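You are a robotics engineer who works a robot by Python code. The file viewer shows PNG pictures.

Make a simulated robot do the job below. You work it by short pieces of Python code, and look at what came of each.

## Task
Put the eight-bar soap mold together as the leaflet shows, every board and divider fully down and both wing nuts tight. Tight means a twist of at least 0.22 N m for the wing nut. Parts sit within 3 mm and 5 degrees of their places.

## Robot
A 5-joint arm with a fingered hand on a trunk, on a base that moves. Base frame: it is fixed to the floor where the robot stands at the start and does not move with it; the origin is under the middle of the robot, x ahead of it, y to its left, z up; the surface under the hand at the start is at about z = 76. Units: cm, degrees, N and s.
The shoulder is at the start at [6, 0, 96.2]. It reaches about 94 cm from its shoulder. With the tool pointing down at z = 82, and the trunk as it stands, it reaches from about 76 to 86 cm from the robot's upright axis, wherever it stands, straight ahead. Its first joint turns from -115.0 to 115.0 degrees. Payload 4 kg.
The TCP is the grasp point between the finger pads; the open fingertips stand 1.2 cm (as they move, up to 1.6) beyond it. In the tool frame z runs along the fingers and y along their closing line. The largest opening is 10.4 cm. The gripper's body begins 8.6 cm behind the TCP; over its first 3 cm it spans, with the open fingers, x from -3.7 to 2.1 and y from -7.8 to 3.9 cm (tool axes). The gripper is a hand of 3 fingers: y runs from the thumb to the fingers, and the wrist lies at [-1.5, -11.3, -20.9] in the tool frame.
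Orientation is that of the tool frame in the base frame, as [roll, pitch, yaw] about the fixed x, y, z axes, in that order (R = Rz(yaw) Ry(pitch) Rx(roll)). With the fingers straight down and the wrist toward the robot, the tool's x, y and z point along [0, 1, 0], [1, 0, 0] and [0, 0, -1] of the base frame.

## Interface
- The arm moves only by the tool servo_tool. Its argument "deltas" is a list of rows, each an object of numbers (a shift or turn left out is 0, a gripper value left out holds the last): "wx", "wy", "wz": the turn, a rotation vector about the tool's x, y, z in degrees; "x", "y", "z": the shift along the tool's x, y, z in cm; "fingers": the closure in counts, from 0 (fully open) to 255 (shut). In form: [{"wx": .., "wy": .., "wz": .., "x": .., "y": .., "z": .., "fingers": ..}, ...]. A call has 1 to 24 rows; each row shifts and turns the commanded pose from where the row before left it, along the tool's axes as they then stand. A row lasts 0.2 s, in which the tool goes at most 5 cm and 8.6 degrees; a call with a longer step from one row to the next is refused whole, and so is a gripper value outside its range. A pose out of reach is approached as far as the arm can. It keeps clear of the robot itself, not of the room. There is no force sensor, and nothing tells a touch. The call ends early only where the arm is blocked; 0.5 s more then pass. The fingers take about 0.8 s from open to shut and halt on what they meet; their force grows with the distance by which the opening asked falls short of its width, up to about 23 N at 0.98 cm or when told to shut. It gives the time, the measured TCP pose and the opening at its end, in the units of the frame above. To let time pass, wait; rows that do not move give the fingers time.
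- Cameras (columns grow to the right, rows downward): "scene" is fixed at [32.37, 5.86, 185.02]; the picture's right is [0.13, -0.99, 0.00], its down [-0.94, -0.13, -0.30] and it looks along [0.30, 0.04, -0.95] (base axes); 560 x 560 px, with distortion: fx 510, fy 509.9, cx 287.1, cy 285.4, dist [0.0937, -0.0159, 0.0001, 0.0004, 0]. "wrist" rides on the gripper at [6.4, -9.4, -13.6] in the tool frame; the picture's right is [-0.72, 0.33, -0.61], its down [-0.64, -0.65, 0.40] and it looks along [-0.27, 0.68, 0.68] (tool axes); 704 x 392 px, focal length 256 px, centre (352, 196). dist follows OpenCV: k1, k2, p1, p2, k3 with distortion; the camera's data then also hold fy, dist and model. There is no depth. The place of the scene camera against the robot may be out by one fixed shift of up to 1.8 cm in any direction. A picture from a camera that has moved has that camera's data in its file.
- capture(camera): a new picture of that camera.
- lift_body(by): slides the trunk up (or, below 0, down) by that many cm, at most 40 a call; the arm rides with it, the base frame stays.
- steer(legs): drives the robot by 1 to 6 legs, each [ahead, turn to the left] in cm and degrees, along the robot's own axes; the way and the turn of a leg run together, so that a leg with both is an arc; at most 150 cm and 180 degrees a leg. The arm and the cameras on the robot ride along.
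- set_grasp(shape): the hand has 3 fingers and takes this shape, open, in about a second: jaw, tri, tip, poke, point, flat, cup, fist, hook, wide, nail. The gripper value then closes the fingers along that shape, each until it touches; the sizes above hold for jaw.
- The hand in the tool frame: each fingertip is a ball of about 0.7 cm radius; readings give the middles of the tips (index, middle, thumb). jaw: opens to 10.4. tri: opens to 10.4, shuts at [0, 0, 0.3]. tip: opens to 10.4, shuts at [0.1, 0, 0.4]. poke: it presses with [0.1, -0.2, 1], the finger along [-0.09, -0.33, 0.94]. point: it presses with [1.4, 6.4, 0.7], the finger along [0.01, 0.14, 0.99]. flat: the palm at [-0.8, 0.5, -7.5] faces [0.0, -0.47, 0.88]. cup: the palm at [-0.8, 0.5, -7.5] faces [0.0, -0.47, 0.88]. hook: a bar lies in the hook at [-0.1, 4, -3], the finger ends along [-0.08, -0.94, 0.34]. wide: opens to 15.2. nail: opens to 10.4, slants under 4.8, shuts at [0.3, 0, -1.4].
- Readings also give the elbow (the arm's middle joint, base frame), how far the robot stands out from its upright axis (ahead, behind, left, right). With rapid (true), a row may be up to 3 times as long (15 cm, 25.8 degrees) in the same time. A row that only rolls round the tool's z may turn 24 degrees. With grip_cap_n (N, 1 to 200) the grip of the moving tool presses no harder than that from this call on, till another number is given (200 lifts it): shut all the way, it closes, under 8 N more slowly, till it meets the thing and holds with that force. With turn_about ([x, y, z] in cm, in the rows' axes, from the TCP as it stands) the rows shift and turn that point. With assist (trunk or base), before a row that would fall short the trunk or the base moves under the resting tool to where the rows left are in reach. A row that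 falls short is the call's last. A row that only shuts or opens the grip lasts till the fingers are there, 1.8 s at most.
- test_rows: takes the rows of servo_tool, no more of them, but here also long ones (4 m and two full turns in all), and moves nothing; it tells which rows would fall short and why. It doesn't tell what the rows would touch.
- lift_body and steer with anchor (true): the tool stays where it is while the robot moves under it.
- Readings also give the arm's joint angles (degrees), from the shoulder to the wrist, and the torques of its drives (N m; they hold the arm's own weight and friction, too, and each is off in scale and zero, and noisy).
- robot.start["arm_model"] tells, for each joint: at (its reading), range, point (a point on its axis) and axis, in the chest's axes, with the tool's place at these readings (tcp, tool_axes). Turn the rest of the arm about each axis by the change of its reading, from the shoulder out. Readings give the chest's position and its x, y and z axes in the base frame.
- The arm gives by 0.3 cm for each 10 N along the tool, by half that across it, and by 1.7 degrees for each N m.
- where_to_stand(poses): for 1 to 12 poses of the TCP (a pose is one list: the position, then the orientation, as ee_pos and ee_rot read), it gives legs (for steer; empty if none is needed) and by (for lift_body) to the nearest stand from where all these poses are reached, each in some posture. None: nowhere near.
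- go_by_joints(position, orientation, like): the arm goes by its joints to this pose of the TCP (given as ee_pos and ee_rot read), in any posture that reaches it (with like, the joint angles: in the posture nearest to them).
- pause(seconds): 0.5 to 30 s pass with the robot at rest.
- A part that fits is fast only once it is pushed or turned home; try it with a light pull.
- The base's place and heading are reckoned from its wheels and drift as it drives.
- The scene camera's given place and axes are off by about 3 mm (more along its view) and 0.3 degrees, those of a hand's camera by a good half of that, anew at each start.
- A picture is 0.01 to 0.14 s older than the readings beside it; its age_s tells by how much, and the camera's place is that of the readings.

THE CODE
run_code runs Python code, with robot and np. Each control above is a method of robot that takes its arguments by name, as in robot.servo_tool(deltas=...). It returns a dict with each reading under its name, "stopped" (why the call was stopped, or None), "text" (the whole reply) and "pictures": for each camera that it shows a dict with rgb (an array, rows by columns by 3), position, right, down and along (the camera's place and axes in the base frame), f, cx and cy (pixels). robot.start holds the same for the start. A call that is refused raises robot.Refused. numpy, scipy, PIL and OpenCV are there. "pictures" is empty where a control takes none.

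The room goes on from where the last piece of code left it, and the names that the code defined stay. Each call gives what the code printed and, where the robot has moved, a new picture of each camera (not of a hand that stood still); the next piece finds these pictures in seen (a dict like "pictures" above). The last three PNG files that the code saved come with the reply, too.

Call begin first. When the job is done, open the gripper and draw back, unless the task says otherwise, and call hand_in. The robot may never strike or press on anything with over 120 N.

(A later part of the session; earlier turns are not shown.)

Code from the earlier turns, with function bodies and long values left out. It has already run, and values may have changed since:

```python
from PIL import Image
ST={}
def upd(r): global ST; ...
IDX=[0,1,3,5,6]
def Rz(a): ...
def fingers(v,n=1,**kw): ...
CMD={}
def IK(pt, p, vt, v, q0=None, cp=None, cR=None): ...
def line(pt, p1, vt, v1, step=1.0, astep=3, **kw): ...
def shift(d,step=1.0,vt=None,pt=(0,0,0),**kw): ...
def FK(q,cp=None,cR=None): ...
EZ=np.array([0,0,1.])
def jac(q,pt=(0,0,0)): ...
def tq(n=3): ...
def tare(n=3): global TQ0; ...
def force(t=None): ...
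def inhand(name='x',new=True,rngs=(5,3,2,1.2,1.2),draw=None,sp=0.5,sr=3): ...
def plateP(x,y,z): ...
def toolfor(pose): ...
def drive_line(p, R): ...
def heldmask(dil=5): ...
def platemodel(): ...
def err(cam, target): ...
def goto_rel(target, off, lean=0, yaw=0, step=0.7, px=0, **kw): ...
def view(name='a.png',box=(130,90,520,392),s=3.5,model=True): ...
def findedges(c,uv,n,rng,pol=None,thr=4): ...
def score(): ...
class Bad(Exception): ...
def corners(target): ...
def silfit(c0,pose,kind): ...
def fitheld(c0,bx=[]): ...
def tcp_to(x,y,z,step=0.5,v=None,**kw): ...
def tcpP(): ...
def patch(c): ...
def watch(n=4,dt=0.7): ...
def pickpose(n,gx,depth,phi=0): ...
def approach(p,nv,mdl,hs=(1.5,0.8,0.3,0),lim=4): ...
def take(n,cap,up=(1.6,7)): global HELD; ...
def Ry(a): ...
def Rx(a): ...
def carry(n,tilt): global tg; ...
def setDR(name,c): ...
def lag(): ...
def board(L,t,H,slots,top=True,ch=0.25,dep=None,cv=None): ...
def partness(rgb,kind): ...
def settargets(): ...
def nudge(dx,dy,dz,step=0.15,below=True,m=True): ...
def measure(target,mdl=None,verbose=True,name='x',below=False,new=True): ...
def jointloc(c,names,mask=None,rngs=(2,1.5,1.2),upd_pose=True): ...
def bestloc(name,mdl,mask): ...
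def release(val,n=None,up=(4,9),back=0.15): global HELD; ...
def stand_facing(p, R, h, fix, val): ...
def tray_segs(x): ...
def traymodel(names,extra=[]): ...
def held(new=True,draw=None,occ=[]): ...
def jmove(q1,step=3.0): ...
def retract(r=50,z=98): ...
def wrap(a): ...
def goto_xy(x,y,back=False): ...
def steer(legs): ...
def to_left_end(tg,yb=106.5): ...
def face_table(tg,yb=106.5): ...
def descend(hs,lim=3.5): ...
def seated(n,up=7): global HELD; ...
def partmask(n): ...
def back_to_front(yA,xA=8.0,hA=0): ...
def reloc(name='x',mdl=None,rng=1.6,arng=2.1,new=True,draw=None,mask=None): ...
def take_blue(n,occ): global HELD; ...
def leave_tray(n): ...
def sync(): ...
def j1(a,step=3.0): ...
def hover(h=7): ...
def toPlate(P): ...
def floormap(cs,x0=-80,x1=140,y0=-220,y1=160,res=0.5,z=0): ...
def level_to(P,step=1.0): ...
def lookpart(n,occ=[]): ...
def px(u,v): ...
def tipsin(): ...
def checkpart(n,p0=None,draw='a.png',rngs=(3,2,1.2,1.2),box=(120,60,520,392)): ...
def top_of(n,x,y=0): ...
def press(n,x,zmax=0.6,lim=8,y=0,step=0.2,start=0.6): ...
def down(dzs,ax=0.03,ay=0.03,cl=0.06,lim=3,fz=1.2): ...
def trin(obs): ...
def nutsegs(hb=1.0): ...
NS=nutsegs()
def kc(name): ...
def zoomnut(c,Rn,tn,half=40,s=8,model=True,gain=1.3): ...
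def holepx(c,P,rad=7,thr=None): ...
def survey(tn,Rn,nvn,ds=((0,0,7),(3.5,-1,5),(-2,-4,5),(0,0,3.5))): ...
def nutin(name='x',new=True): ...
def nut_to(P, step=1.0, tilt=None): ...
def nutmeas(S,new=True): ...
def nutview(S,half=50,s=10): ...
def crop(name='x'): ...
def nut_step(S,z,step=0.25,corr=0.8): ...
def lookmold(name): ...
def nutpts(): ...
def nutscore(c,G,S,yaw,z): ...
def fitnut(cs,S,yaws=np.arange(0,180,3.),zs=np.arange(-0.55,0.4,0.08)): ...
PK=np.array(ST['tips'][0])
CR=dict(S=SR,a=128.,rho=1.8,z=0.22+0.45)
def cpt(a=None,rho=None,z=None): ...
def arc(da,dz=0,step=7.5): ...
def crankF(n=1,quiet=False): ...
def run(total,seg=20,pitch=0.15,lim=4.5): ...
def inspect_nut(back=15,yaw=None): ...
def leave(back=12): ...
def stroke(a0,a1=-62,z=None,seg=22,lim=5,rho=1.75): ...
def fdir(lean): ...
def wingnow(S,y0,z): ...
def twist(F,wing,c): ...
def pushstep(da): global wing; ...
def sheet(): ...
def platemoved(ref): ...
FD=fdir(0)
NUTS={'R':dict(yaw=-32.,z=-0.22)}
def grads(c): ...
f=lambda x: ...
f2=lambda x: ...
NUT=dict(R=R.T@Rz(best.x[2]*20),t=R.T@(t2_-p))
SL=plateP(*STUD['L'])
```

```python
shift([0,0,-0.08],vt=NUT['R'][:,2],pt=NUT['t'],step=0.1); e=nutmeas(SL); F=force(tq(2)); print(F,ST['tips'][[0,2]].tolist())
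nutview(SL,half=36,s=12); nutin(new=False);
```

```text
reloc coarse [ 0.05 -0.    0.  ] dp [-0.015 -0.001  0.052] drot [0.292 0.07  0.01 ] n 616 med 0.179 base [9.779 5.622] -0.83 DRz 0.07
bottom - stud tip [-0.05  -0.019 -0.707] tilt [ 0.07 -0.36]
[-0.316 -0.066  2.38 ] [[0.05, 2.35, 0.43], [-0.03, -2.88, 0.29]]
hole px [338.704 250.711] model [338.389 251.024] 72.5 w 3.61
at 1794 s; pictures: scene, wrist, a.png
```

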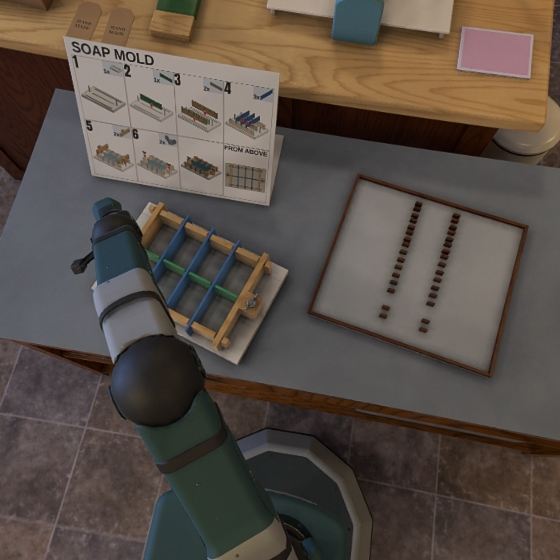

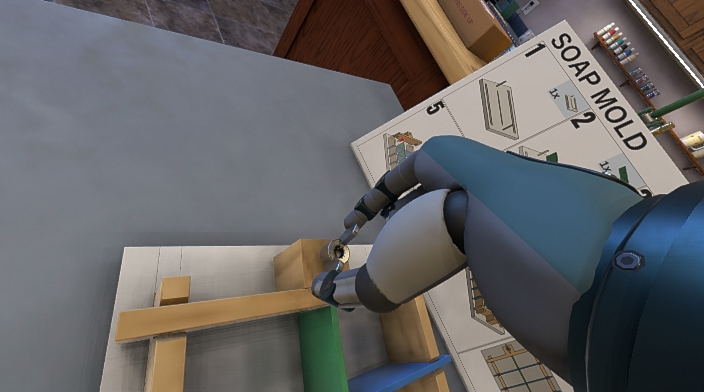

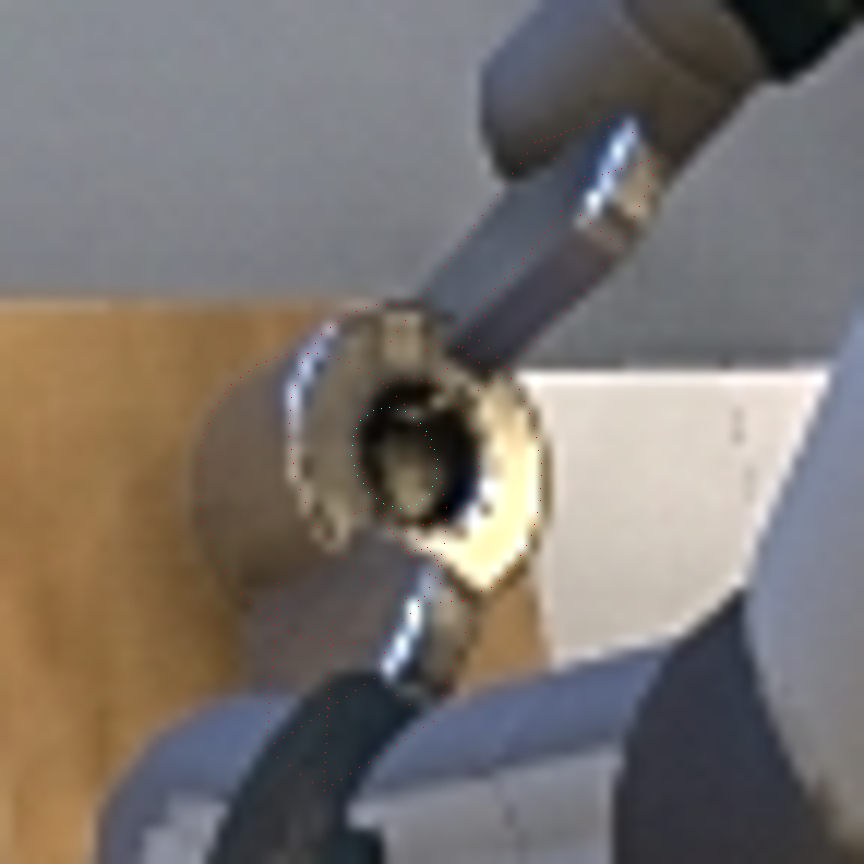

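```python
shift([0,0,0.1],vt=NUT['R'][:,2],pt=NUT['t'],step=0.1)
fingers(135,3,grip_cap_n=200); fingers(110,2); print(ST['w'],ST['tips'].tolist(),force(tq(1)))
shift([0,0,3],step=0.6)
c0=lookmold('m0')
y,z,sc=fitnut([c0],SL,yaws=36+np.arange(-15,15,3.),zs=np.arange(-0.2,0.6,0.08)); print(y,z,sc)
Image.fromarray(zoomnut(c0,Rz(y),SL+[0,0,z],half=40,s=10)[0]).save('a.png')
```

```text
5.81 [[-0.01, 3.68, 0.42], [-0.83, -0.39, -4.78], [0.0, -3.7, 0.34]] [0.333 0.03  0.08 ]
reloc coarse [ 0.1 -0.1  0.2] dp [ 0.103 -0.038 -0.126] drot [ 0.344  0.079 -0.021] n 625 med 0.174 base [9.867 5.606] -0.85 DRz 0.21
33.21127891540527 0.3384090757369996 6.2597493550488155
at 1799 s; pictures: scene, wrist, a.png
```

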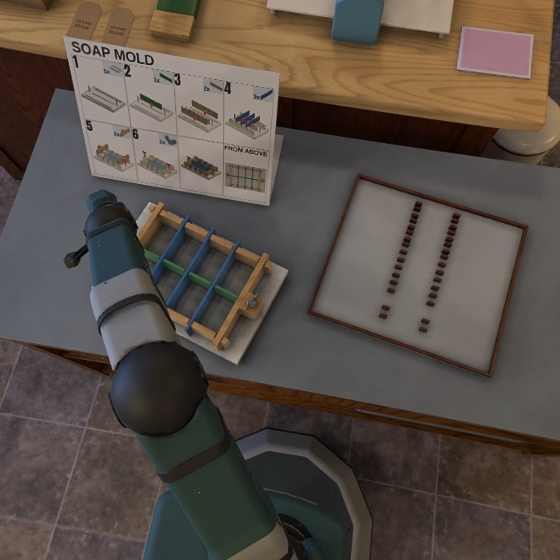

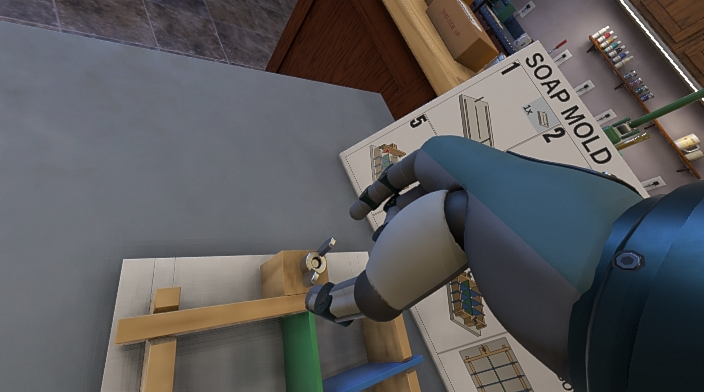

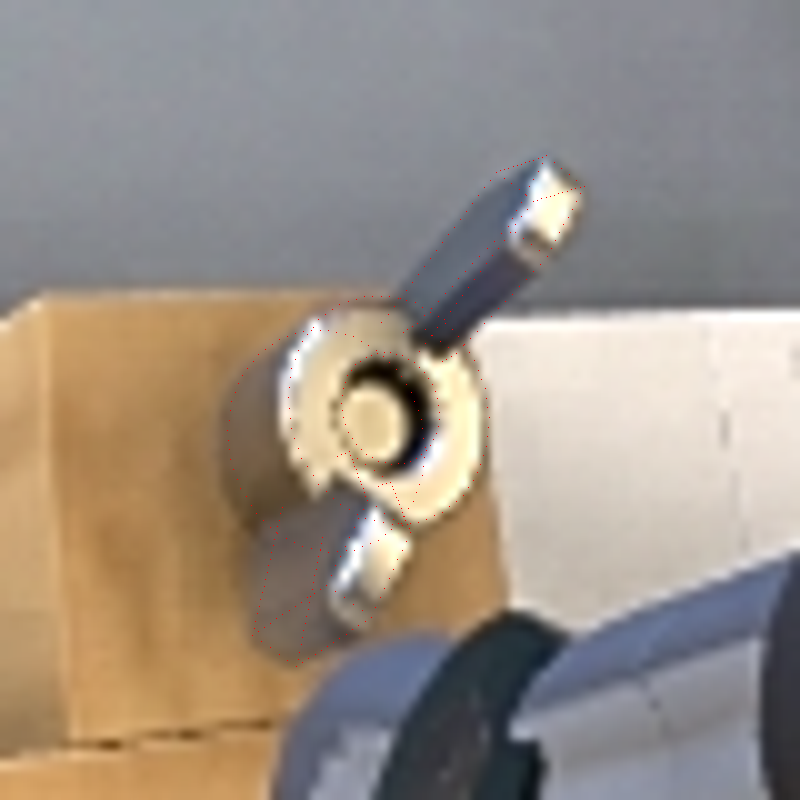

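```python
print(PK,FD,CR)
shift([0,0,4],step=1.0)
fingers(0,2); r=robot.set_grasp(shape='poke'); upd(r); upd(robot.pause(seconds=0.5)); print(ST['tips'].tolist(),ST['w'])
CR['S']=SL.copy()
q=IK(PK,SL+[0,0,7],FD,-EZ,CMD['q']); p,R=FK(q); print(IK.err,q.round(1),R.round(2),np.degrees(np.arctan2(R[1,1],R[0,1])))
```

```text
[ 0.19 -0.11  0.29] [-0.08  -0.351  0.933] {'S': array([59.375, 16.89 , 84.769]), 'a': -5, 'rho': 1.72, 'z': 0.19999999999999998}
[[0.21, 0.12, 0.35], [-0.82, -0.41, -4.68], [0.56, -0.29, -4.07]] 0.0
1.962466723029892e-12 [-36.1  35.3   0.  103.1   0.  -16.1   5.4] [[-0.53  0.81  0.26]
 [ 0.84  0.48  0.25]
 [ 0.08  0.35 -0.93]] 30.59348693118332
at 1808 s; pictures: scene, wrist
```

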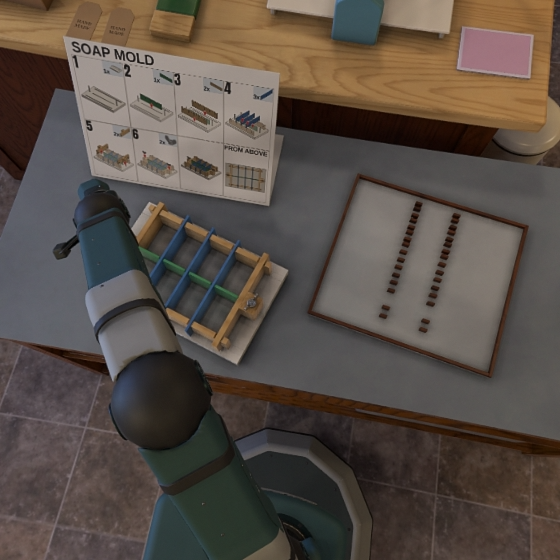

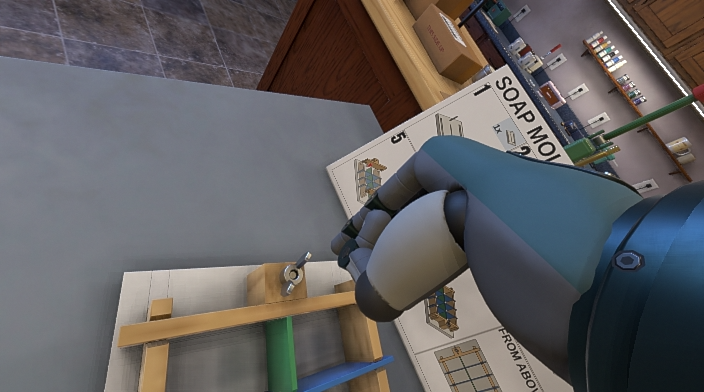

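```python
PK=np.array([0.2,0.0,0.32]); FD=fdir(0)
line(PK,SL+[0,0,7],FD,-EZ,step=1.0)
line(PK,SL+[0,0,4.5],FD,-EZ,step=1.0)
c=lookmold('m0')
ok=stroke(88,-76,z=0.62); print(ok)
y,z=inspect_nut(); TURN=33-y; print(TURN)
```

```text
reloc coarse [-0.05 -0.    0.2 ] dp [-0.084  0.011  0.017] drot [0.22  0.449 0.105] n 510 med 0.192 base [9.856 5.509] -0.75 DRz 0.09
a 64  F rad -0.1 tan -0.0 z 0.0 | tip defl rad 0.11 tan 0.06 z 0.01 | push dir in tool [-1.  0.]
a 44  F rad 1.8 tan -1.0 z -0.6 | tip defl rad -0.21 tan -0.12 z 0.04 | push dir in tool [-0.9 -0.3]
a 24  F rad 0.4 tan -1.0 z -0.3 | tip defl rad 0.09 tan 0.00 z 0.08 | push dir in tool [-0.8 -0.6]
a 4  F rad 0.9 tan -1.7 z -0.3 | tip defl rad 0.12 tan -0.07 z 0.06 | push dir in tool [-0.5 -0.8]
a -16  F rad 0.5 tan -0.2 z 1.4 | tip defl rad -0.06 tan 0.10 z -0.00 | push dir in tool [-0.2 -0.9]
a -36  F rad -0.8 tan 0.7 z 1.4 | tip defl rad 0.04 tan -0.06 z 0.04 | push dir in tool [ 0.1 -0.9]
a -56  F rad 1.2 tan 0.1 z 2.4 | tip defl rad -0.01 tan 0.02 z 0.00 | push dir in tool [ 0.5 -0.8]
a -76  F rad 0.3 tan 0.2 z 0.4 | tip defl rad 0.02 tan -0.10 z 0.08 | push dir in tool [ 0.7 -0.7]
True
reloc coarse [0.15 0.1  0.  ] dp [-0.027 -0.034  0.015] drot [0.098 0.42  0.222] n 586 med 0.216 base [9.979 5.231] -0.53 DRz 0.26
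reloc coarse [ 0.05 -0.35  0.6 ] dp [-0.039  0.039 -0.039] drot [ 0.02   0.159 -0.152] n 854 med 0.232 base [9.844 5.433] -0.68 DRz 0.14
nut yaw -102.9 top z 0.17 score 4.99 expected yaw -106.0
135.91248546913266
at 1833 s; pictures: scene, wrist, a.png
```

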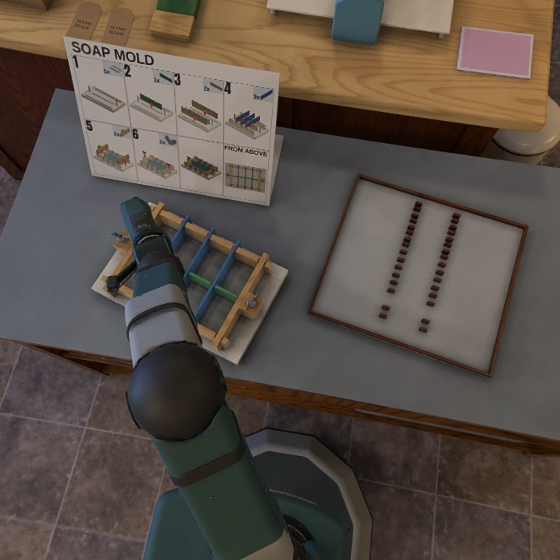

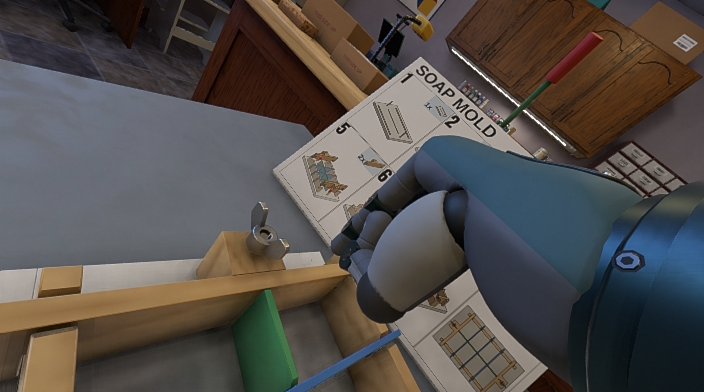

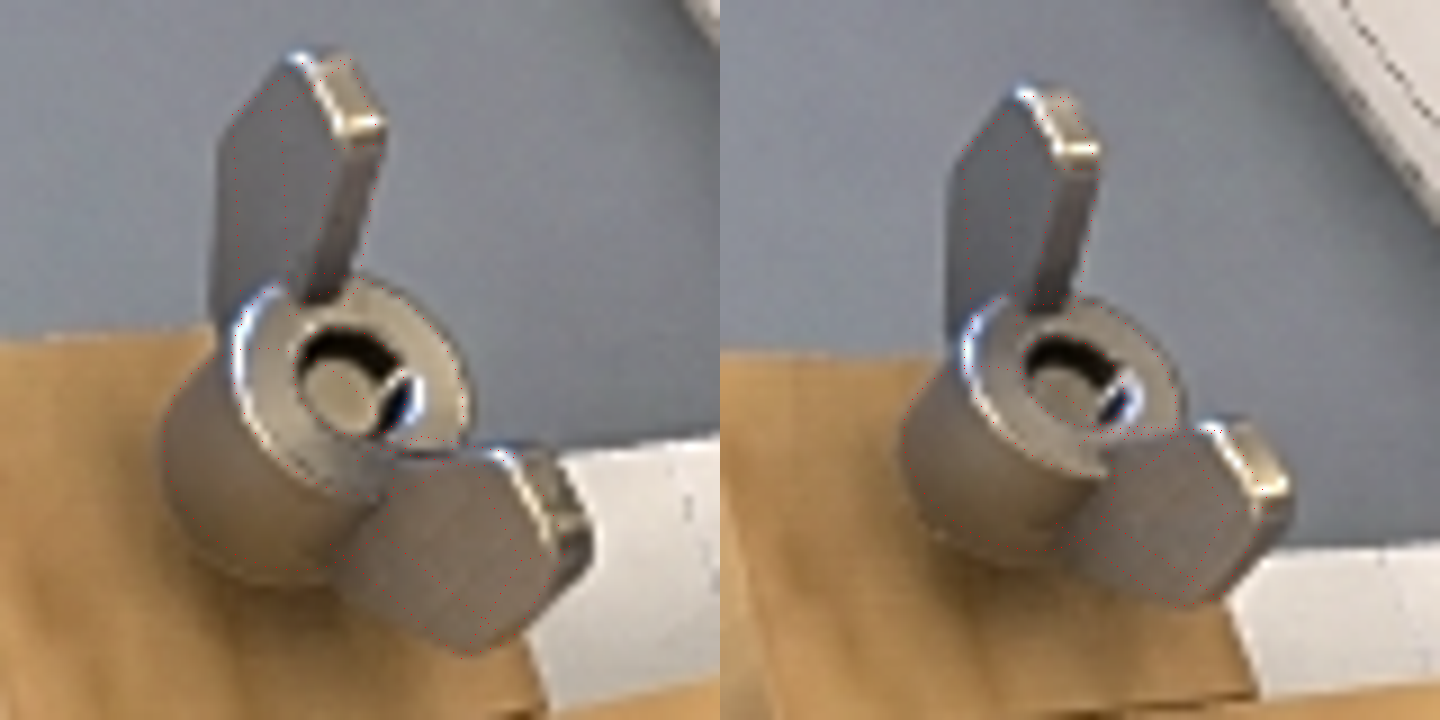

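```python
line(PK,SL+[0,0,4.0],FD,-EZ,step=1.0); c=lookmold('m0')
zz=0.56
for k in range(4):
    ok=stroke(136,-76,z=zz,seg=30); print('stroke',k,ok)
    if not ok: break
    TURN+=180; zz-=0.0625
    if k<3: leave()
y,z=inspect_nut(); print(TURN)
```

```text
reloc coarse [0.1 0.1 0.2] dp [ 0.017 -0.012 -0.011] drot [ 0.183  0.27  -0.126] n 541 med 0.203 base [9.773 5.552] -0.8 DRz 0.10
a 102  F rad 0.4 tan -1.8 z -0.3 | tip defl rad -0.06 tan 0.05 z 0.16 | push dir in tool [-0.8  0.6]
a 73  F rad 1.3 tan -0.5 z -0.5 | tip defl rad -0.58 tan -0.67 z 0.06 | push dir in tool [-1.   0.2]
a 43  F rad 1.4 tan -3.5 z 0.9 | tip defl rad -0.69 tan -0.29 z 0.04 | push dir in tool [-0.9 -0.3]
a 13  F rad -0.1 tan -2.7 z 0.9 | tip defl rad -0.84 tan 0.07 z 0.06 | push dir in tool [-0.7 -0.7]
a -17  F rad 1.0 tan -2.4 z -0.0 | tip defl rad -0.59 tan 0.34 z 0.12 | push dir in tool [-0.2 -0.9]
a -46  F rad 0.7 tan -1.8 z -1.1 | tip defl rad -0.20 tan 0.41 z -0.03 | push dir in tool [ 0.3 -0.9]
a -76  F rad 0.1 tan -0.8 z 0.1 | tip defl rad 0.03 tan -0.07 z 0.08 | push dir in tool [ 0.7 -0.7]
stroke 0 True
a 102  F rad 0.6 tan -0.9 z -0.9 | tip defl rad -0.04 tan -0.10 z -0.03 | push dir in tool [-0.8  0.6]
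a 73  F rad 0.6 tan 0.3 z 0.1 | tip defl rad 0.33 tan 0.48 z 0.06 | push dir in tool [-1.   0.2]
a 43  F rad 1.4 tan -1.7 z -1.7 | tip defl rad -0.07 tan -0.03 z -0.03 | push dir in tool [-0.9 -0.3]
a 13  F rad 0.7 tan -1.2 z 0.7 | tip defl rad -0.01 tan -0.06 z 0.06 | push dir in tool [-0.7 -0.7]
a -17  F rad 1.8 tan -1.9 z 0.1 | tip defl rad -0.05 tan -0.02 z 0.03 | push dir in tool [-0.2 -0.9]
a -46  F rad 1.6 tan -2.4 z 0.3 | tip defl rad 0.04 tan -0.05 z -0.01 | push dir in tool [ 0.3 -0.9]
a -76  F rad 0.3 tan -1.7 z -0.6 | tip defl rad -0.05 tan -0.11 z 0.14 | push dir in tool [ 0.7 -0.7]
stroke 1 True
a 102  F rad 0.9 tan -0.6 z -0.1 | tip defl rad 0.10 tan 0.21 z 0.00 | push dir in tool [-0.8  0.6]
a 73  F rad 0.9 tan -1.1 z 0.1 | tip defl rad -0.10 tan -0.09 z -0.04 | push dir in tool [-1.   0.2]
a 43  F rad 2.7 tan -1.6 z -1.2 | tip defl rad -0.55 tan -0.17 z 0.06 | push dir in tool [-0.9 -0.3]
a 13  F rad 0.4 tan -1.9 z -0.0 | tip defl rad -0.61 tan 0.10 z 0.09 | push dir in tool [-0.7 -0.7]
a -17  F rad -0.0 tan -2.8 z -0.4 | tip defl rad -0.42 tan 0.27 z 0.05 | push dir in tool [-0.2 -0.9]
a -46  F rad 0.3 tan -2.7 z 0.4 | tip defl rad -0.23 tan 0.45 z 0.05 | push dir in tool [ 0.3 -0.9]
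a -76  F rad 1.3 tan -2.1 z -0.1 | tip defl rad 0.17 tan 1.10 z 0.01 | push dir in tool [ 0.7 -0.7]
stroke 2 True
a 102  F rad 0.1 tan 0.2 z -0.2 | tip defl rad -0.09 tan -0.14 z -0.02 | push dir in tool [-0.8  0.6]
a 73  F rad 1.9 tan -1.1 z -1.8 | tip defl rad -0.04 tan -0.17 z 0.05 | push dir in tool [-1.   0.2]
a 43  F rad 2.3 tan -0.0 z -0.3 | tip defl rad 0.35 tan 0.05 z 0.09 | push dir in tool [-0.9 -0.3]
a 13  F rad 0.9 tan -1.5 z -0.2 | tip defl rad -0.23 tan -0.06 z -0.00 | push dir in tool [-0.7 -0.7]
a -17  F rad -0.5 tan -1.8 z 0.2 | tip defl rad 0.04 tan -0.03 z 0.07 | push dir in tool [-0.2 -0.9]
a -46  F rad 0.0 tan -1.9 z -0.7 | tip defl rad -0.00 tan -0.10 z 0.06 | push dir in tool [ 0.3 -0.9]
a -76  F rad 0.2 tan -1.4 z 1.5 | tip defl rad -0.05 tan -0.26 z 0.03 | push dir in tool [ 0.7 -0.7]
stroke 3 True
reloc coarse [-0.1  -0.15  0.2 ] dp [-0.003  0.127  0.194] drot [0.373 0.306 0.143] n 577 med 0.219 base [9.866 5.522] -0.66 DRz 0.15
reloc coarse [-0.   -0.15  0.6 ] dp [-0.033 -0.001  0.04 ] drot [0.158 0.088 0.101] n 858 med 0.247 base [9.897 5.413] -0.56 DRz 0.14
nut yaw -81.5 top z -0.06 score 4.95 expected yaw -106.00000000000003
855.9124854691327
at 1913 s; pictures: scene, wrist, a.png
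```

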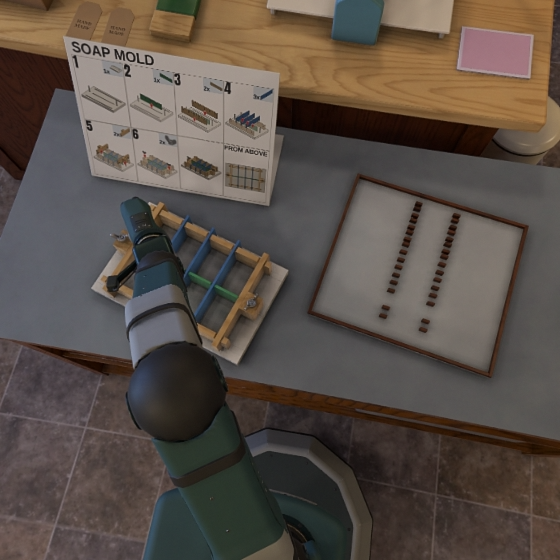

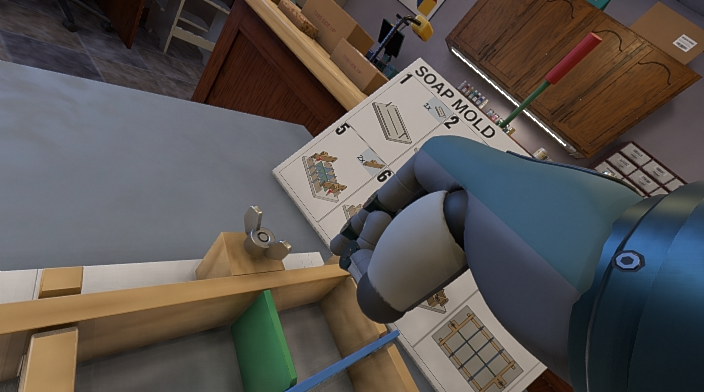

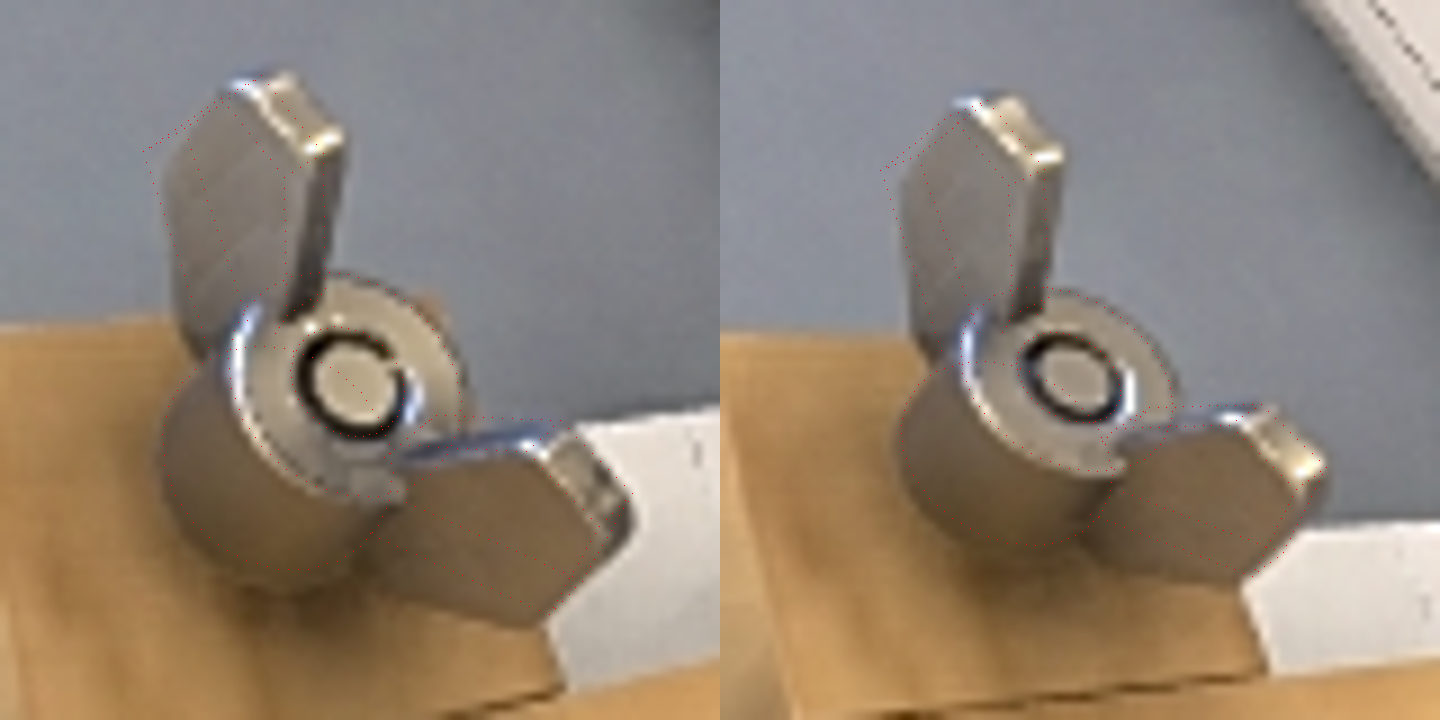

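```python
line(PK,SL+[0,0,4.0],FD,-EZ,step=1.0); c=lookmold('m0')
zz=0.34
for k in range(2):
    ok=stroke(150,-76,z=zz,seg=24); print('stroke',k,ok)
    if not ok: break
    TURN+=180; zz-=0.0625
    if k<1: leave()
y,z=inspect_nut(); print(TURN)
```

```text
reloc coarse [ 0.15 -0.1   0.2 ] dp [0.007 0.045 0.051] drot [ 0.237  0.213 -0.075] n 533 med 0.208 base [9.85  5.537] -0.64 DRz 0.04
a 124  F rad 0.6 tan -2.2 z -0.1 | tip defl rad 0.04 tan -0.08 z -0.02 | push dir in tool [-0.5  0.8]
a 102  F rad 0.5 tan -0.7 z -0.8 | tip defl rad 0.01 tan 0.17 z 0.06 | push dir in tool [-0.8  0.6]
a 79  F rad -0.4 tan -1.8 z 0.3 | tip defl rad 0.02 tan 0.07 z 0.04 | push dir in tool [-1.   0.3]
a 57  F rad 0.7 tan -1.2 z -0.5 | tip defl rad 0.43 tan 0.32 z 0.18 | push dir in tool [-1.  -0.1]
a 35  F rad 2.1 tan -1.6 z -0.7 | tip defl rad 0.02 tan 0.06 z 0.09 | push dir in tool [-0.9 -0.4]
a 13  F rad 2.2 tan -2.6 z -2.9 | tip defl rad -0.04 tan -0.05 z 0.04 | push dir in tool [-0.7 -0.7]
a -9  F rad -0.1 tan 0.1 z 0.0 | tip defl rad 0.21 tan -0.18 z 0.13 | push dir in tool [-0.3 -0.9]
a -32  F rad 1.3 tan -2.2 z -0.4 | tip defl rad -0.02 tan -0.06 z 0.02 | push dir in tool [ 0.  -0.9]
a -54  F rad -0.1 tan -2.7 z -1.1 | tip defl rad -0.03 tan -0.01 z 0.01 | push dir in tool [ 0.4 -0.9]
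a -76  F rad -0.3 tan -2.9 z -1.6 | tip defl rad 0.01 tan 0.05 z -0.02 | push dir in tool [ 0.7 -0.7]
stroke 0 True
a 124  F rad 0.1 tan -0.2 z -0.0 | tip defl rad 0.17 tan -0.03 z 0.08 | push dir in tool [-0.5  0.8]
a 102  F rad 0.8 tan -1.2 z -1.1 | tip defl rad -0.11 tan -0.08 z 0.02 | push dir in tool [-0.8  0.6]
a 79  F rad 1.5 tan 1.2 z -1.7 | tip defl rad -0.07 tan 0.01 z -0.03 | push dir in tool [-1.   0.3]
a 57  F rad 1.6 tan -1.3 z -1.3 | tip defl rad 0.02 tan 0.06 z 0.05 | push dir in tool [-1.  -0.1]
a 35  F rad 0.3 tan -0.7 z 0.0 | tip defl rad 0.25 tan -0.06 z 0.13 | push dir in tool [-0.9 -0.4]
a 13  F rad 2.5 tan -1.6 z -1.7 | tip defl rad 0.03 tan -0.02 z 0.07 | push dir in tool [-0.7 -0.7]
a -9  F rad 0.5 tan -2.1 z 0.2 | tip defl rad -0.20 tan 0.11 z 0.11 | push dir in tool [-0.3 -0.9]
a -32  F rad 1.1 tan -1.6 z -1.8 | tip defl rad 0.11 tan -0.23 z 0.04 | push dir in tool [ 0.  -0.9]
a -54  F rad 0.5 tan -0.6 z 0.5 | tip defl rad -0.04 tan 0.03 z 0.09 | push dir in tool [ 0.4 -0.9]
a -76  F rad 0.5 tan -1.8 z 0.8 | tip defl rad -0.02 tan 0.33 z 0.09 | push dir in tool [ 0.7 -0.7]
stroke 1 True
reloc coarse [ 0.1  -0.25  0.  ] dp [-0.001 -0.004 -0.01 ] drot [0.267 0.193 0.127] n 580 med 0.216 base [9.935 5.393] -0.51 DRz 0.06
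reloc coarse [ 0.25  0.1  -0.2 ] dp [-0.067  0.027  0.071] drot [0.074 0.124 0.096] n 850 med 0.241 base [9.928 5.318] -0.41 DRz 0.10
nut yaw -102.7 top z -0.10 score 4.69 expected yaw -106.00000000000001
1215.9124854691327
at 1960 s; pictures: scene, wrist, a.png
```

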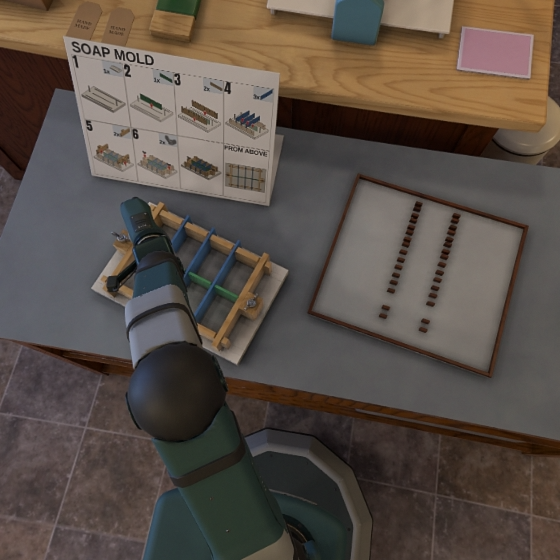

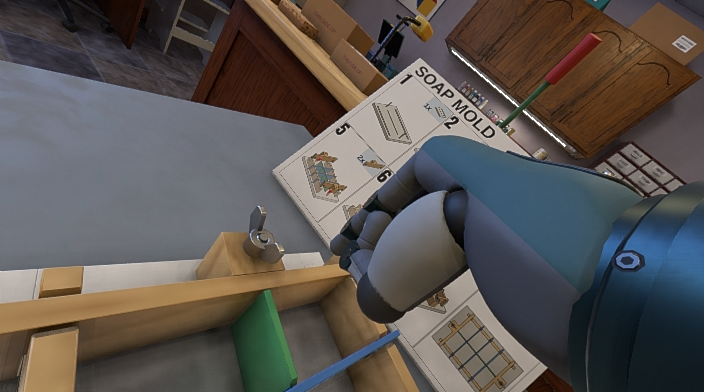

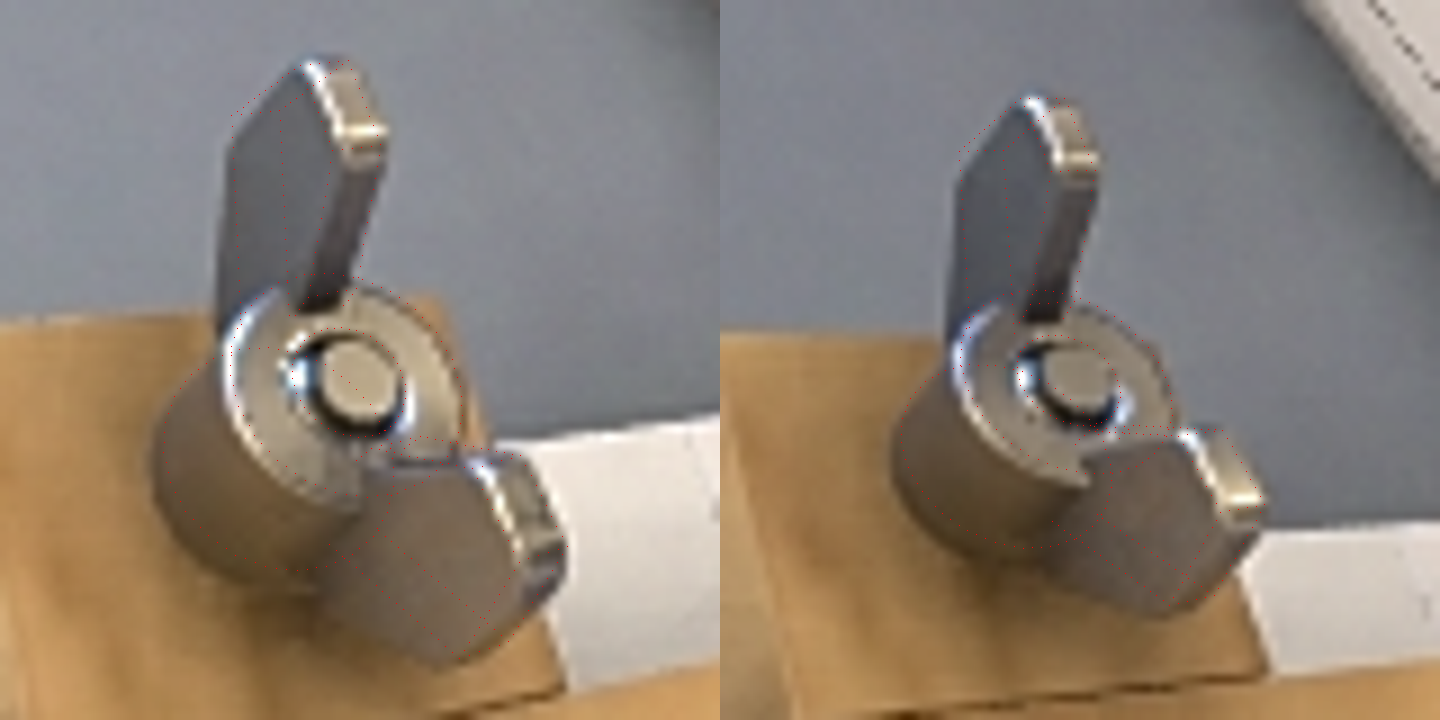

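```python
line(PK,SL+[0,0,4.0],FD,-EZ,step=1.0); c=lookmold('m0')
REF=robot.capture(camera='scene')['pictures']['scene']['rgb'].copy()
ok=stroke(136,-76,z=0.24,seg=15); print('stroke',ok)
if ok: TURN+=180
y,z=inspect_nut(); print(TURN)
```

```text
reloc coarse [-0.1  0.1  0.4] dp [ 0.064 -0.068  0.03 ] drot [ 0.326  0.128 -0.305] n 542 med 0.224 base [9.778 5.568] -0.72 DRz 0.07
a 117  F rad 0.2 tan 0.4 z -0.5 | tip defl rad 0.16 tan 0.00 z 0.01 | push dir in tool [-0.6  0.8]
a 102  F rad 1.2 tan -0.1 z -1.6 | tip defl rad 0.04 tan 0.06 z -0.02 | push dir in tool [-0.8  0.6]
a 87  F rad 1.0 tan 1.3 z -1.5 | tip defl rad 0.05 tan 0.13 z 0.04 | push dir in tool [-0.9  0.4]
a 73  F rad -0.2 tan -2.0 z 0.0 | tip defl rad 0.08 tan -0.02 z -0.05 | push dir in tool [-1.   0.2]
a 58  F rad 0.8 tan -0.1 z -0.1 | tip defl rad 0.34 tan 0.24 z 0.09 | push dir in tool [-1.  -0.1]
a 43  F rad 1.5 tan -1.7 z -0.9 | tip defl rad -0.04 tan 0.03 z -0.00 | push dir in tool [-0.9 -0.3]
a 28  F rad 0.6 tan -1.6 z -1.1 | tip defl rad 0.07 tan 0.03 z 0.00 | push dir in tool [-0.8 -0.5]
a 13  F rad 1.0 tan -1.6 z -1.0 | tip defl rad 0.13 tan -0.04 z 0.08 | push dir in tool [-0.7 -0.7]
a -2  F rad 1.1 tan -2.2 z -0.1 | tip defl rad 0.11 tan -0.07 z 0.08 | push dir in tool [-0.5 -0.8]
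a -17  F rad -0.2 tan -1.9 z 0.0 | tip defl rad 0.04 tan -0.06 z 0.06 | push dir in tool [-0.2 -0.9]
a -31  F rad -0.2 tan -2.7 z -0.4 | tip defl rad -0.01 tan -0.04 z 0.03 | push dir in tool [ 0.  -0.9]
a -46  F rad 0.4 tan -2.5 z 0.3 | tip defl rad 0.02 tan 0.04 z 0.02 | push dir in tool [ 0.3 -0.9]
a -61  F rad -0.1 tan -0.8 z 0.6 | tip defl rad -0.04 tan -0.31 z 0.05 | push dir in tool [ 0.5 -0.8]
a -76  F rad 0.1 tan -1.8 z 0.9 | tip defl rad -0.12 tan -0.28 z -0.01 | push dir in tool [ 0.7 -0.7]
stroke True
reloc coarse [ 0.1  -0.25 -0.2 ] dp [-0.075  0.099 -0.005] drot [0.31  0.3   0.287] n 578 med 0.186 base [9.897 5.352] -0.43 DRz 0.24
reloc coarse [0.15 0.1  0.4 ] dp [-0.05   0.024  0.061] drot [ 0.025  0.054 -0.017] n 864 med 0.247 base [9.836 5.394] -0.45 DRz 0.15
nut yaw -79.8 top z -0.27 score 4.75 expected yaw -106.00000000000003
1395.9124854691327
at 1991 s; pictures: scene, wrist, a.png
```

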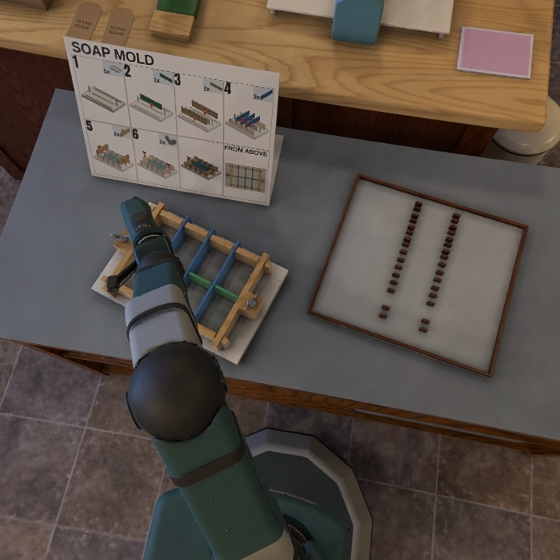

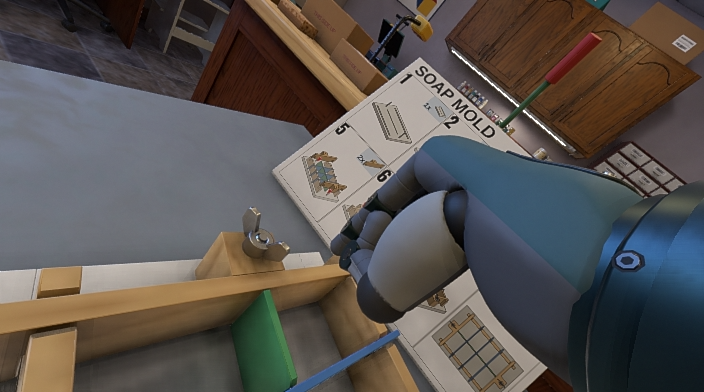

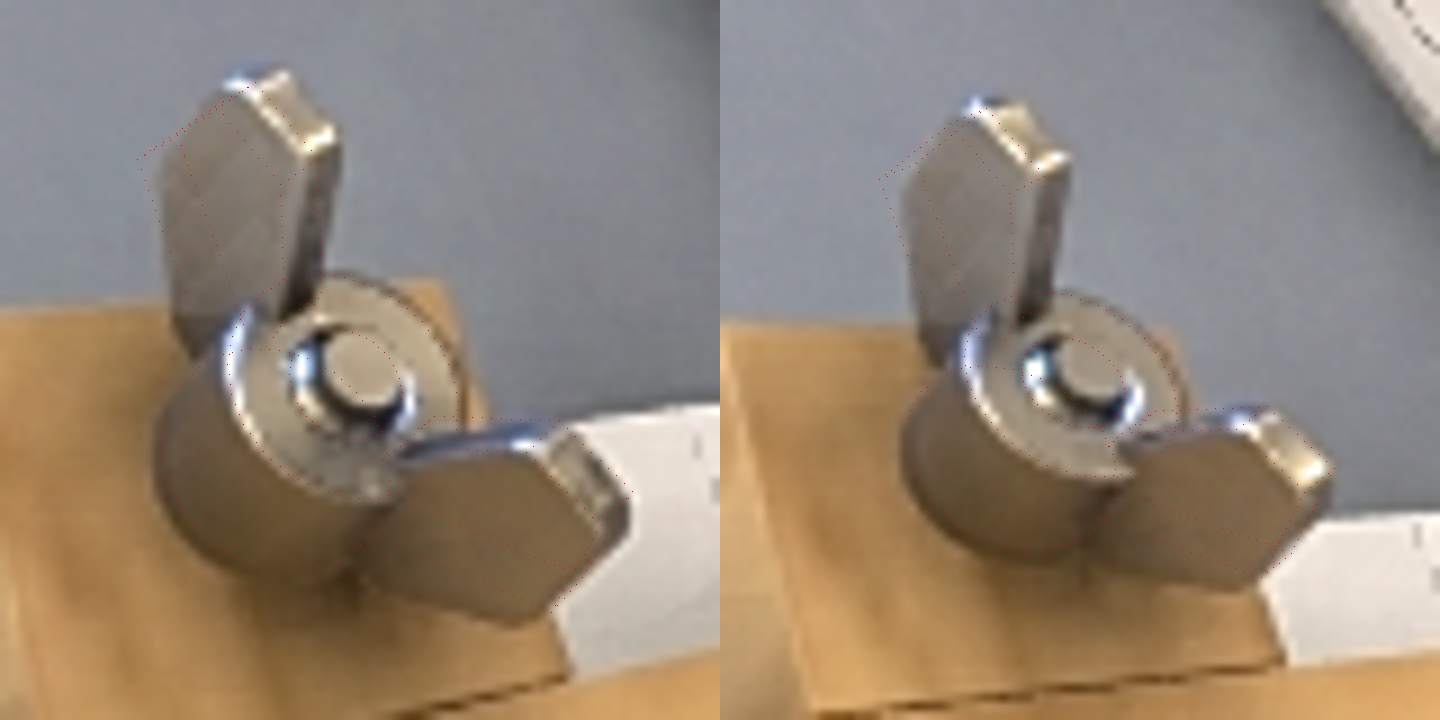

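```python
line(PK,SL+[0,0,4.0],FD,-EZ,step=1.0); c=lookmold('m0')
ok=stroke(152,-76,z=0.2,seg=12); print('stroke',ok,CR)
y,z=inspect_nut(); print(platemoved(REF))
```

```text
reloc coarse [-0.1 -0.   0.2] dp [ 0.088  0.002 -0.022] drot [ 0.232  0.122 -0.12 ] n 541 med 0.237 base [9.839 5.522] -0.57 DRz 0.03
a 136  F rad 0.8 tan -0.4 z 0.5 | tip defl rad 0.07 tan -0.10 z -0.07 | push dir in tool [-0.3  0.9]
a 124  F rad 0.6 tan -0.7 z -0.8 | tip defl rad 0.05 tan -0.18 z -0.04 | push dir in tool [-0.5  0.8]
a 113  F rad 0.7 tan -2.5 z 0.2 | tip defl rad -0.09 tan 0.37 z 0.08 | push dir in tool [-0.7  0.7]
a 101  F rad 0.7 tan -0.9 z -0.4 | tip defl rad 0.04 tan 0.13 z 0.09 | push dir in tool [-0.8  0.6]
a 89  F rad 1.8 tan -0.3 z -1.8 | tip defl rad -0.02 tan -0.00 z 0.04 | push dir in tool [-0.9  0.4]
a 77  F rad 1.1 tan -1.5 z -1.0 | tip defl rad -0.02 tan -0.00 z 0.04 | push dir in tool [-1.   0.3]
a 65  F rad 0.3 tan -1.2 z -0.4 | tip defl rad 0.31 tan 0.15 z 0.04 | push dir in tool [-1.   0.1]
a 54  F rad 1.6 tan -1.9 z -0.7 | tip defl rad 0.04 tan -0.04 z 0.07 | push dir in tool [-1.  -0.1]
a 42  F rad 0.7 tan -3.2 z -0.8 | tip defl rad 0.13 tan -0.05 z 0.08 | push dir in tool [-0.9 -0.3]
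a 30  F rad 0.0 tan -3.9 z -0.4 | tip defl rad 0.12 tan -0.08 z 0.08 | push dir in tool [-0.8 -0.5]
a 18  F rad 4.1 tan -0.9 z -0.6 | tip defl rad 0.40 tan -0.14 z 0.09 | push dir in tool [-0.7 -0.6]
a 7  F rad 6.6 tan -3.4 z -1.9 | tip defl rad 0.35 tan -0.20 z -0.03 | push dir in tool [-0.6 -0.8]
force
stroke False {'S': array([69.492, 45.906, 84.786]), 'a': 6.526315789473722, 'rho': 1.75, 'z': 0.2}
reloc coarse [-0.35 -0.2   0.4 ] dp [-0.013  0.015  0.003] drot [0.404 0.291 0.057] n 579 med 0.197 base [9.865 5.474] -0.51 DRz 0.08
reloc coarse [0.15 0.05 0.2 ] dp [-0.08   0.038  0.137] drot [0.163 0.114 0.04 ] n 849 med 0.234 base [9.81 5.47] -0.47 DRz 0.09
nut yaw 4.1 top z -0.26 score 4.53 expected yaw -23.47368421052628
[array([2.66, 1.06], dtype=float32), array([ 0.09, -0.02], dtype=float32), array([0.72, 0.11], dtype=float32)]
at 2019 s; pictures: scene, wrist, a.png
```

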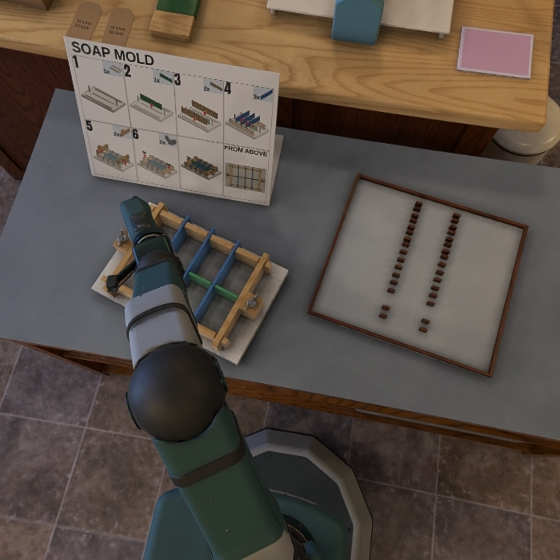

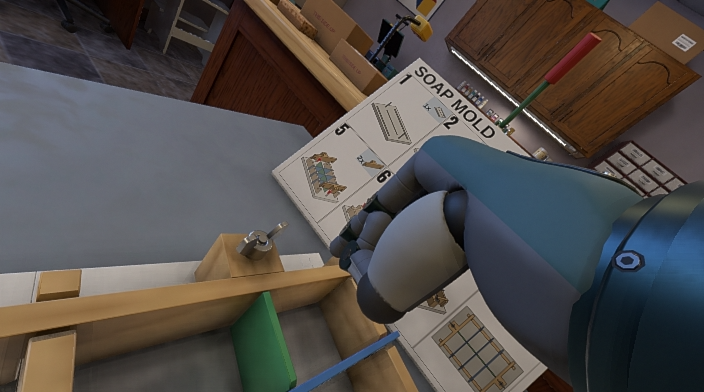

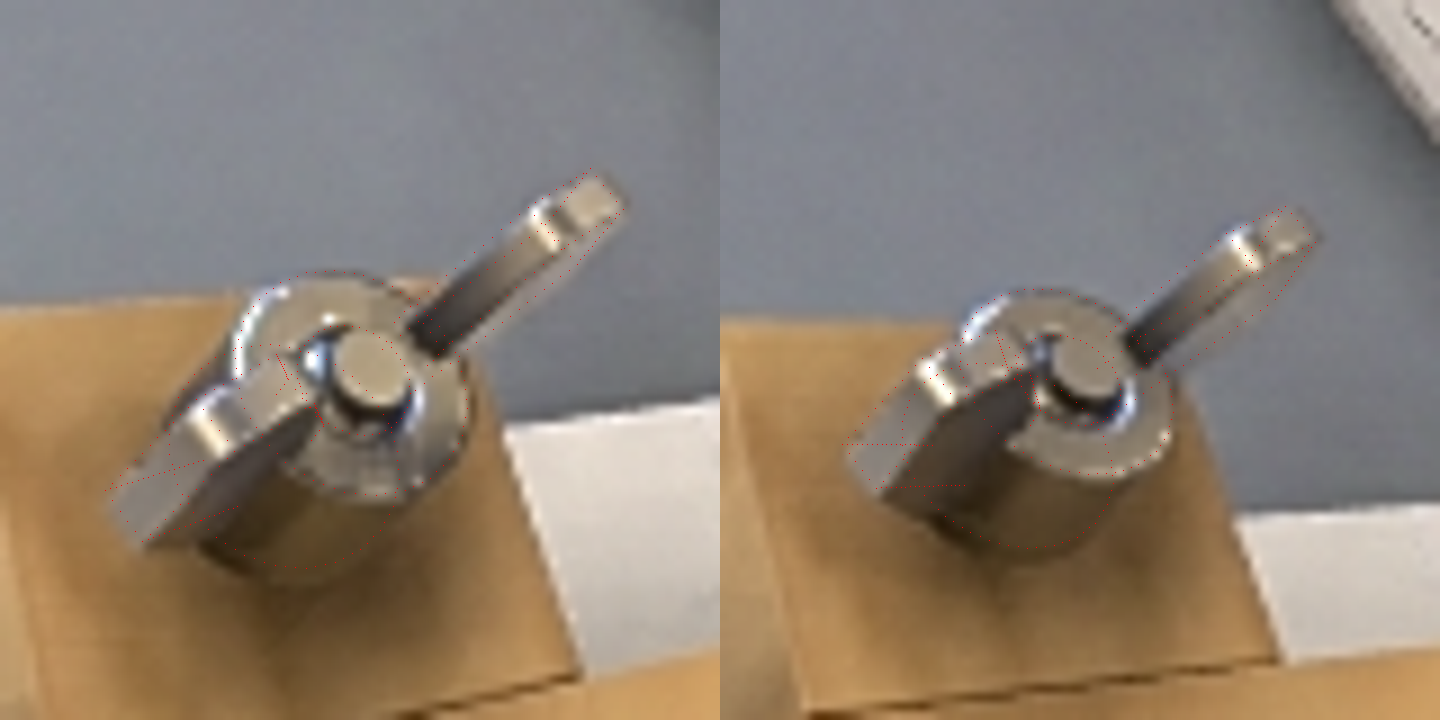

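```python
NUTS['L']=4.1; print(NUTS)
line(PK,SL+[-2,-2,9],FD,-EZ,step=1.0)
r=robot.set_grasp(shape='tip'); upd(r); upd(robot.pause(seconds=0.5)); print(ST['w'],ST['tips'].tolist())
for v in (120,170,190,200):
    fingers(v,3,grip_cap_n=200); print(v,ST['w'],ST['tips'].tolist())
print(IDX, ST['q'], ST['tq'])
print(NS.reshape(-1,3)[np.abs(NS.reshape(-1,3)[:,0])>0.95].round(2)[:24].tolist())
```

```text
{'R': {'yaw': -32.0, 'z': -0.22}, 'L': 4.1}
9.83 [[0.03, 5.68, 0.28], [-0.82, -0.41, -4.68], [0.01, -5.98, 0.08]]
120 5.48 [[0.01, 3.49, 0.36], [-0.82, -0.41, -4.68], [0.02, -3.62, 0.29]]
170 3.24 [[0.11, 2.37, 0.34], [-0.82, -0.41, -4.68], [-0.04, -2.48, 0.25]]
190 2.58 [[0.04, 2.01, 0.44], [-0.96, -0.39, -4.78], [-0.01, -2.03, 0.25]]
200 2.16 [[-0.07, 1.77, 0.39], [-0.84, -0.42, -4.69], [-0.01, -1.92, 0.35]]
[0, 1, 3, 5, 6] [-35.6  29.8   0.  109.    0.  -16.4   5.8] [  0.18 -17.65   0.18  -6.21  -0.01  -0.81  -0.05]
[[1.25, 0.2, 1.05], [1.25, 0.2, 1.05], [1.95, 0.2, 1.1], [1.95, 0.2, 1.1], [2.15, 0.2, 0.2], [2.15, 0.2, 0.2], [1.25, -0.2, 1.05], [1.25, -0.2, 1.05], [1.95, -0.2, 1.1], [1.95, -0.2, 1.1], [2.15, -0.2, 0.2], [2.15, -0.2, 0.2], [1.25, -0.2, 1.05], [1.25, 0.2, 1.05], [1.95, -0.2, 1.1], [1.95, 0.2, 1.1], [2.15, -0.2, 0.2], [2.15, 0.2, 0.2], [-1.25, 0.2, 1.05], [-1.25, 0.2, 1.05], [-1.95, 0.2, 1.1], [-1.95, 0.2, 1.1], [-2.15, 0.2, 0.2], [-2.15, 0.2, 0.2]]
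at 2028 s; pictures: scene, wrist
```

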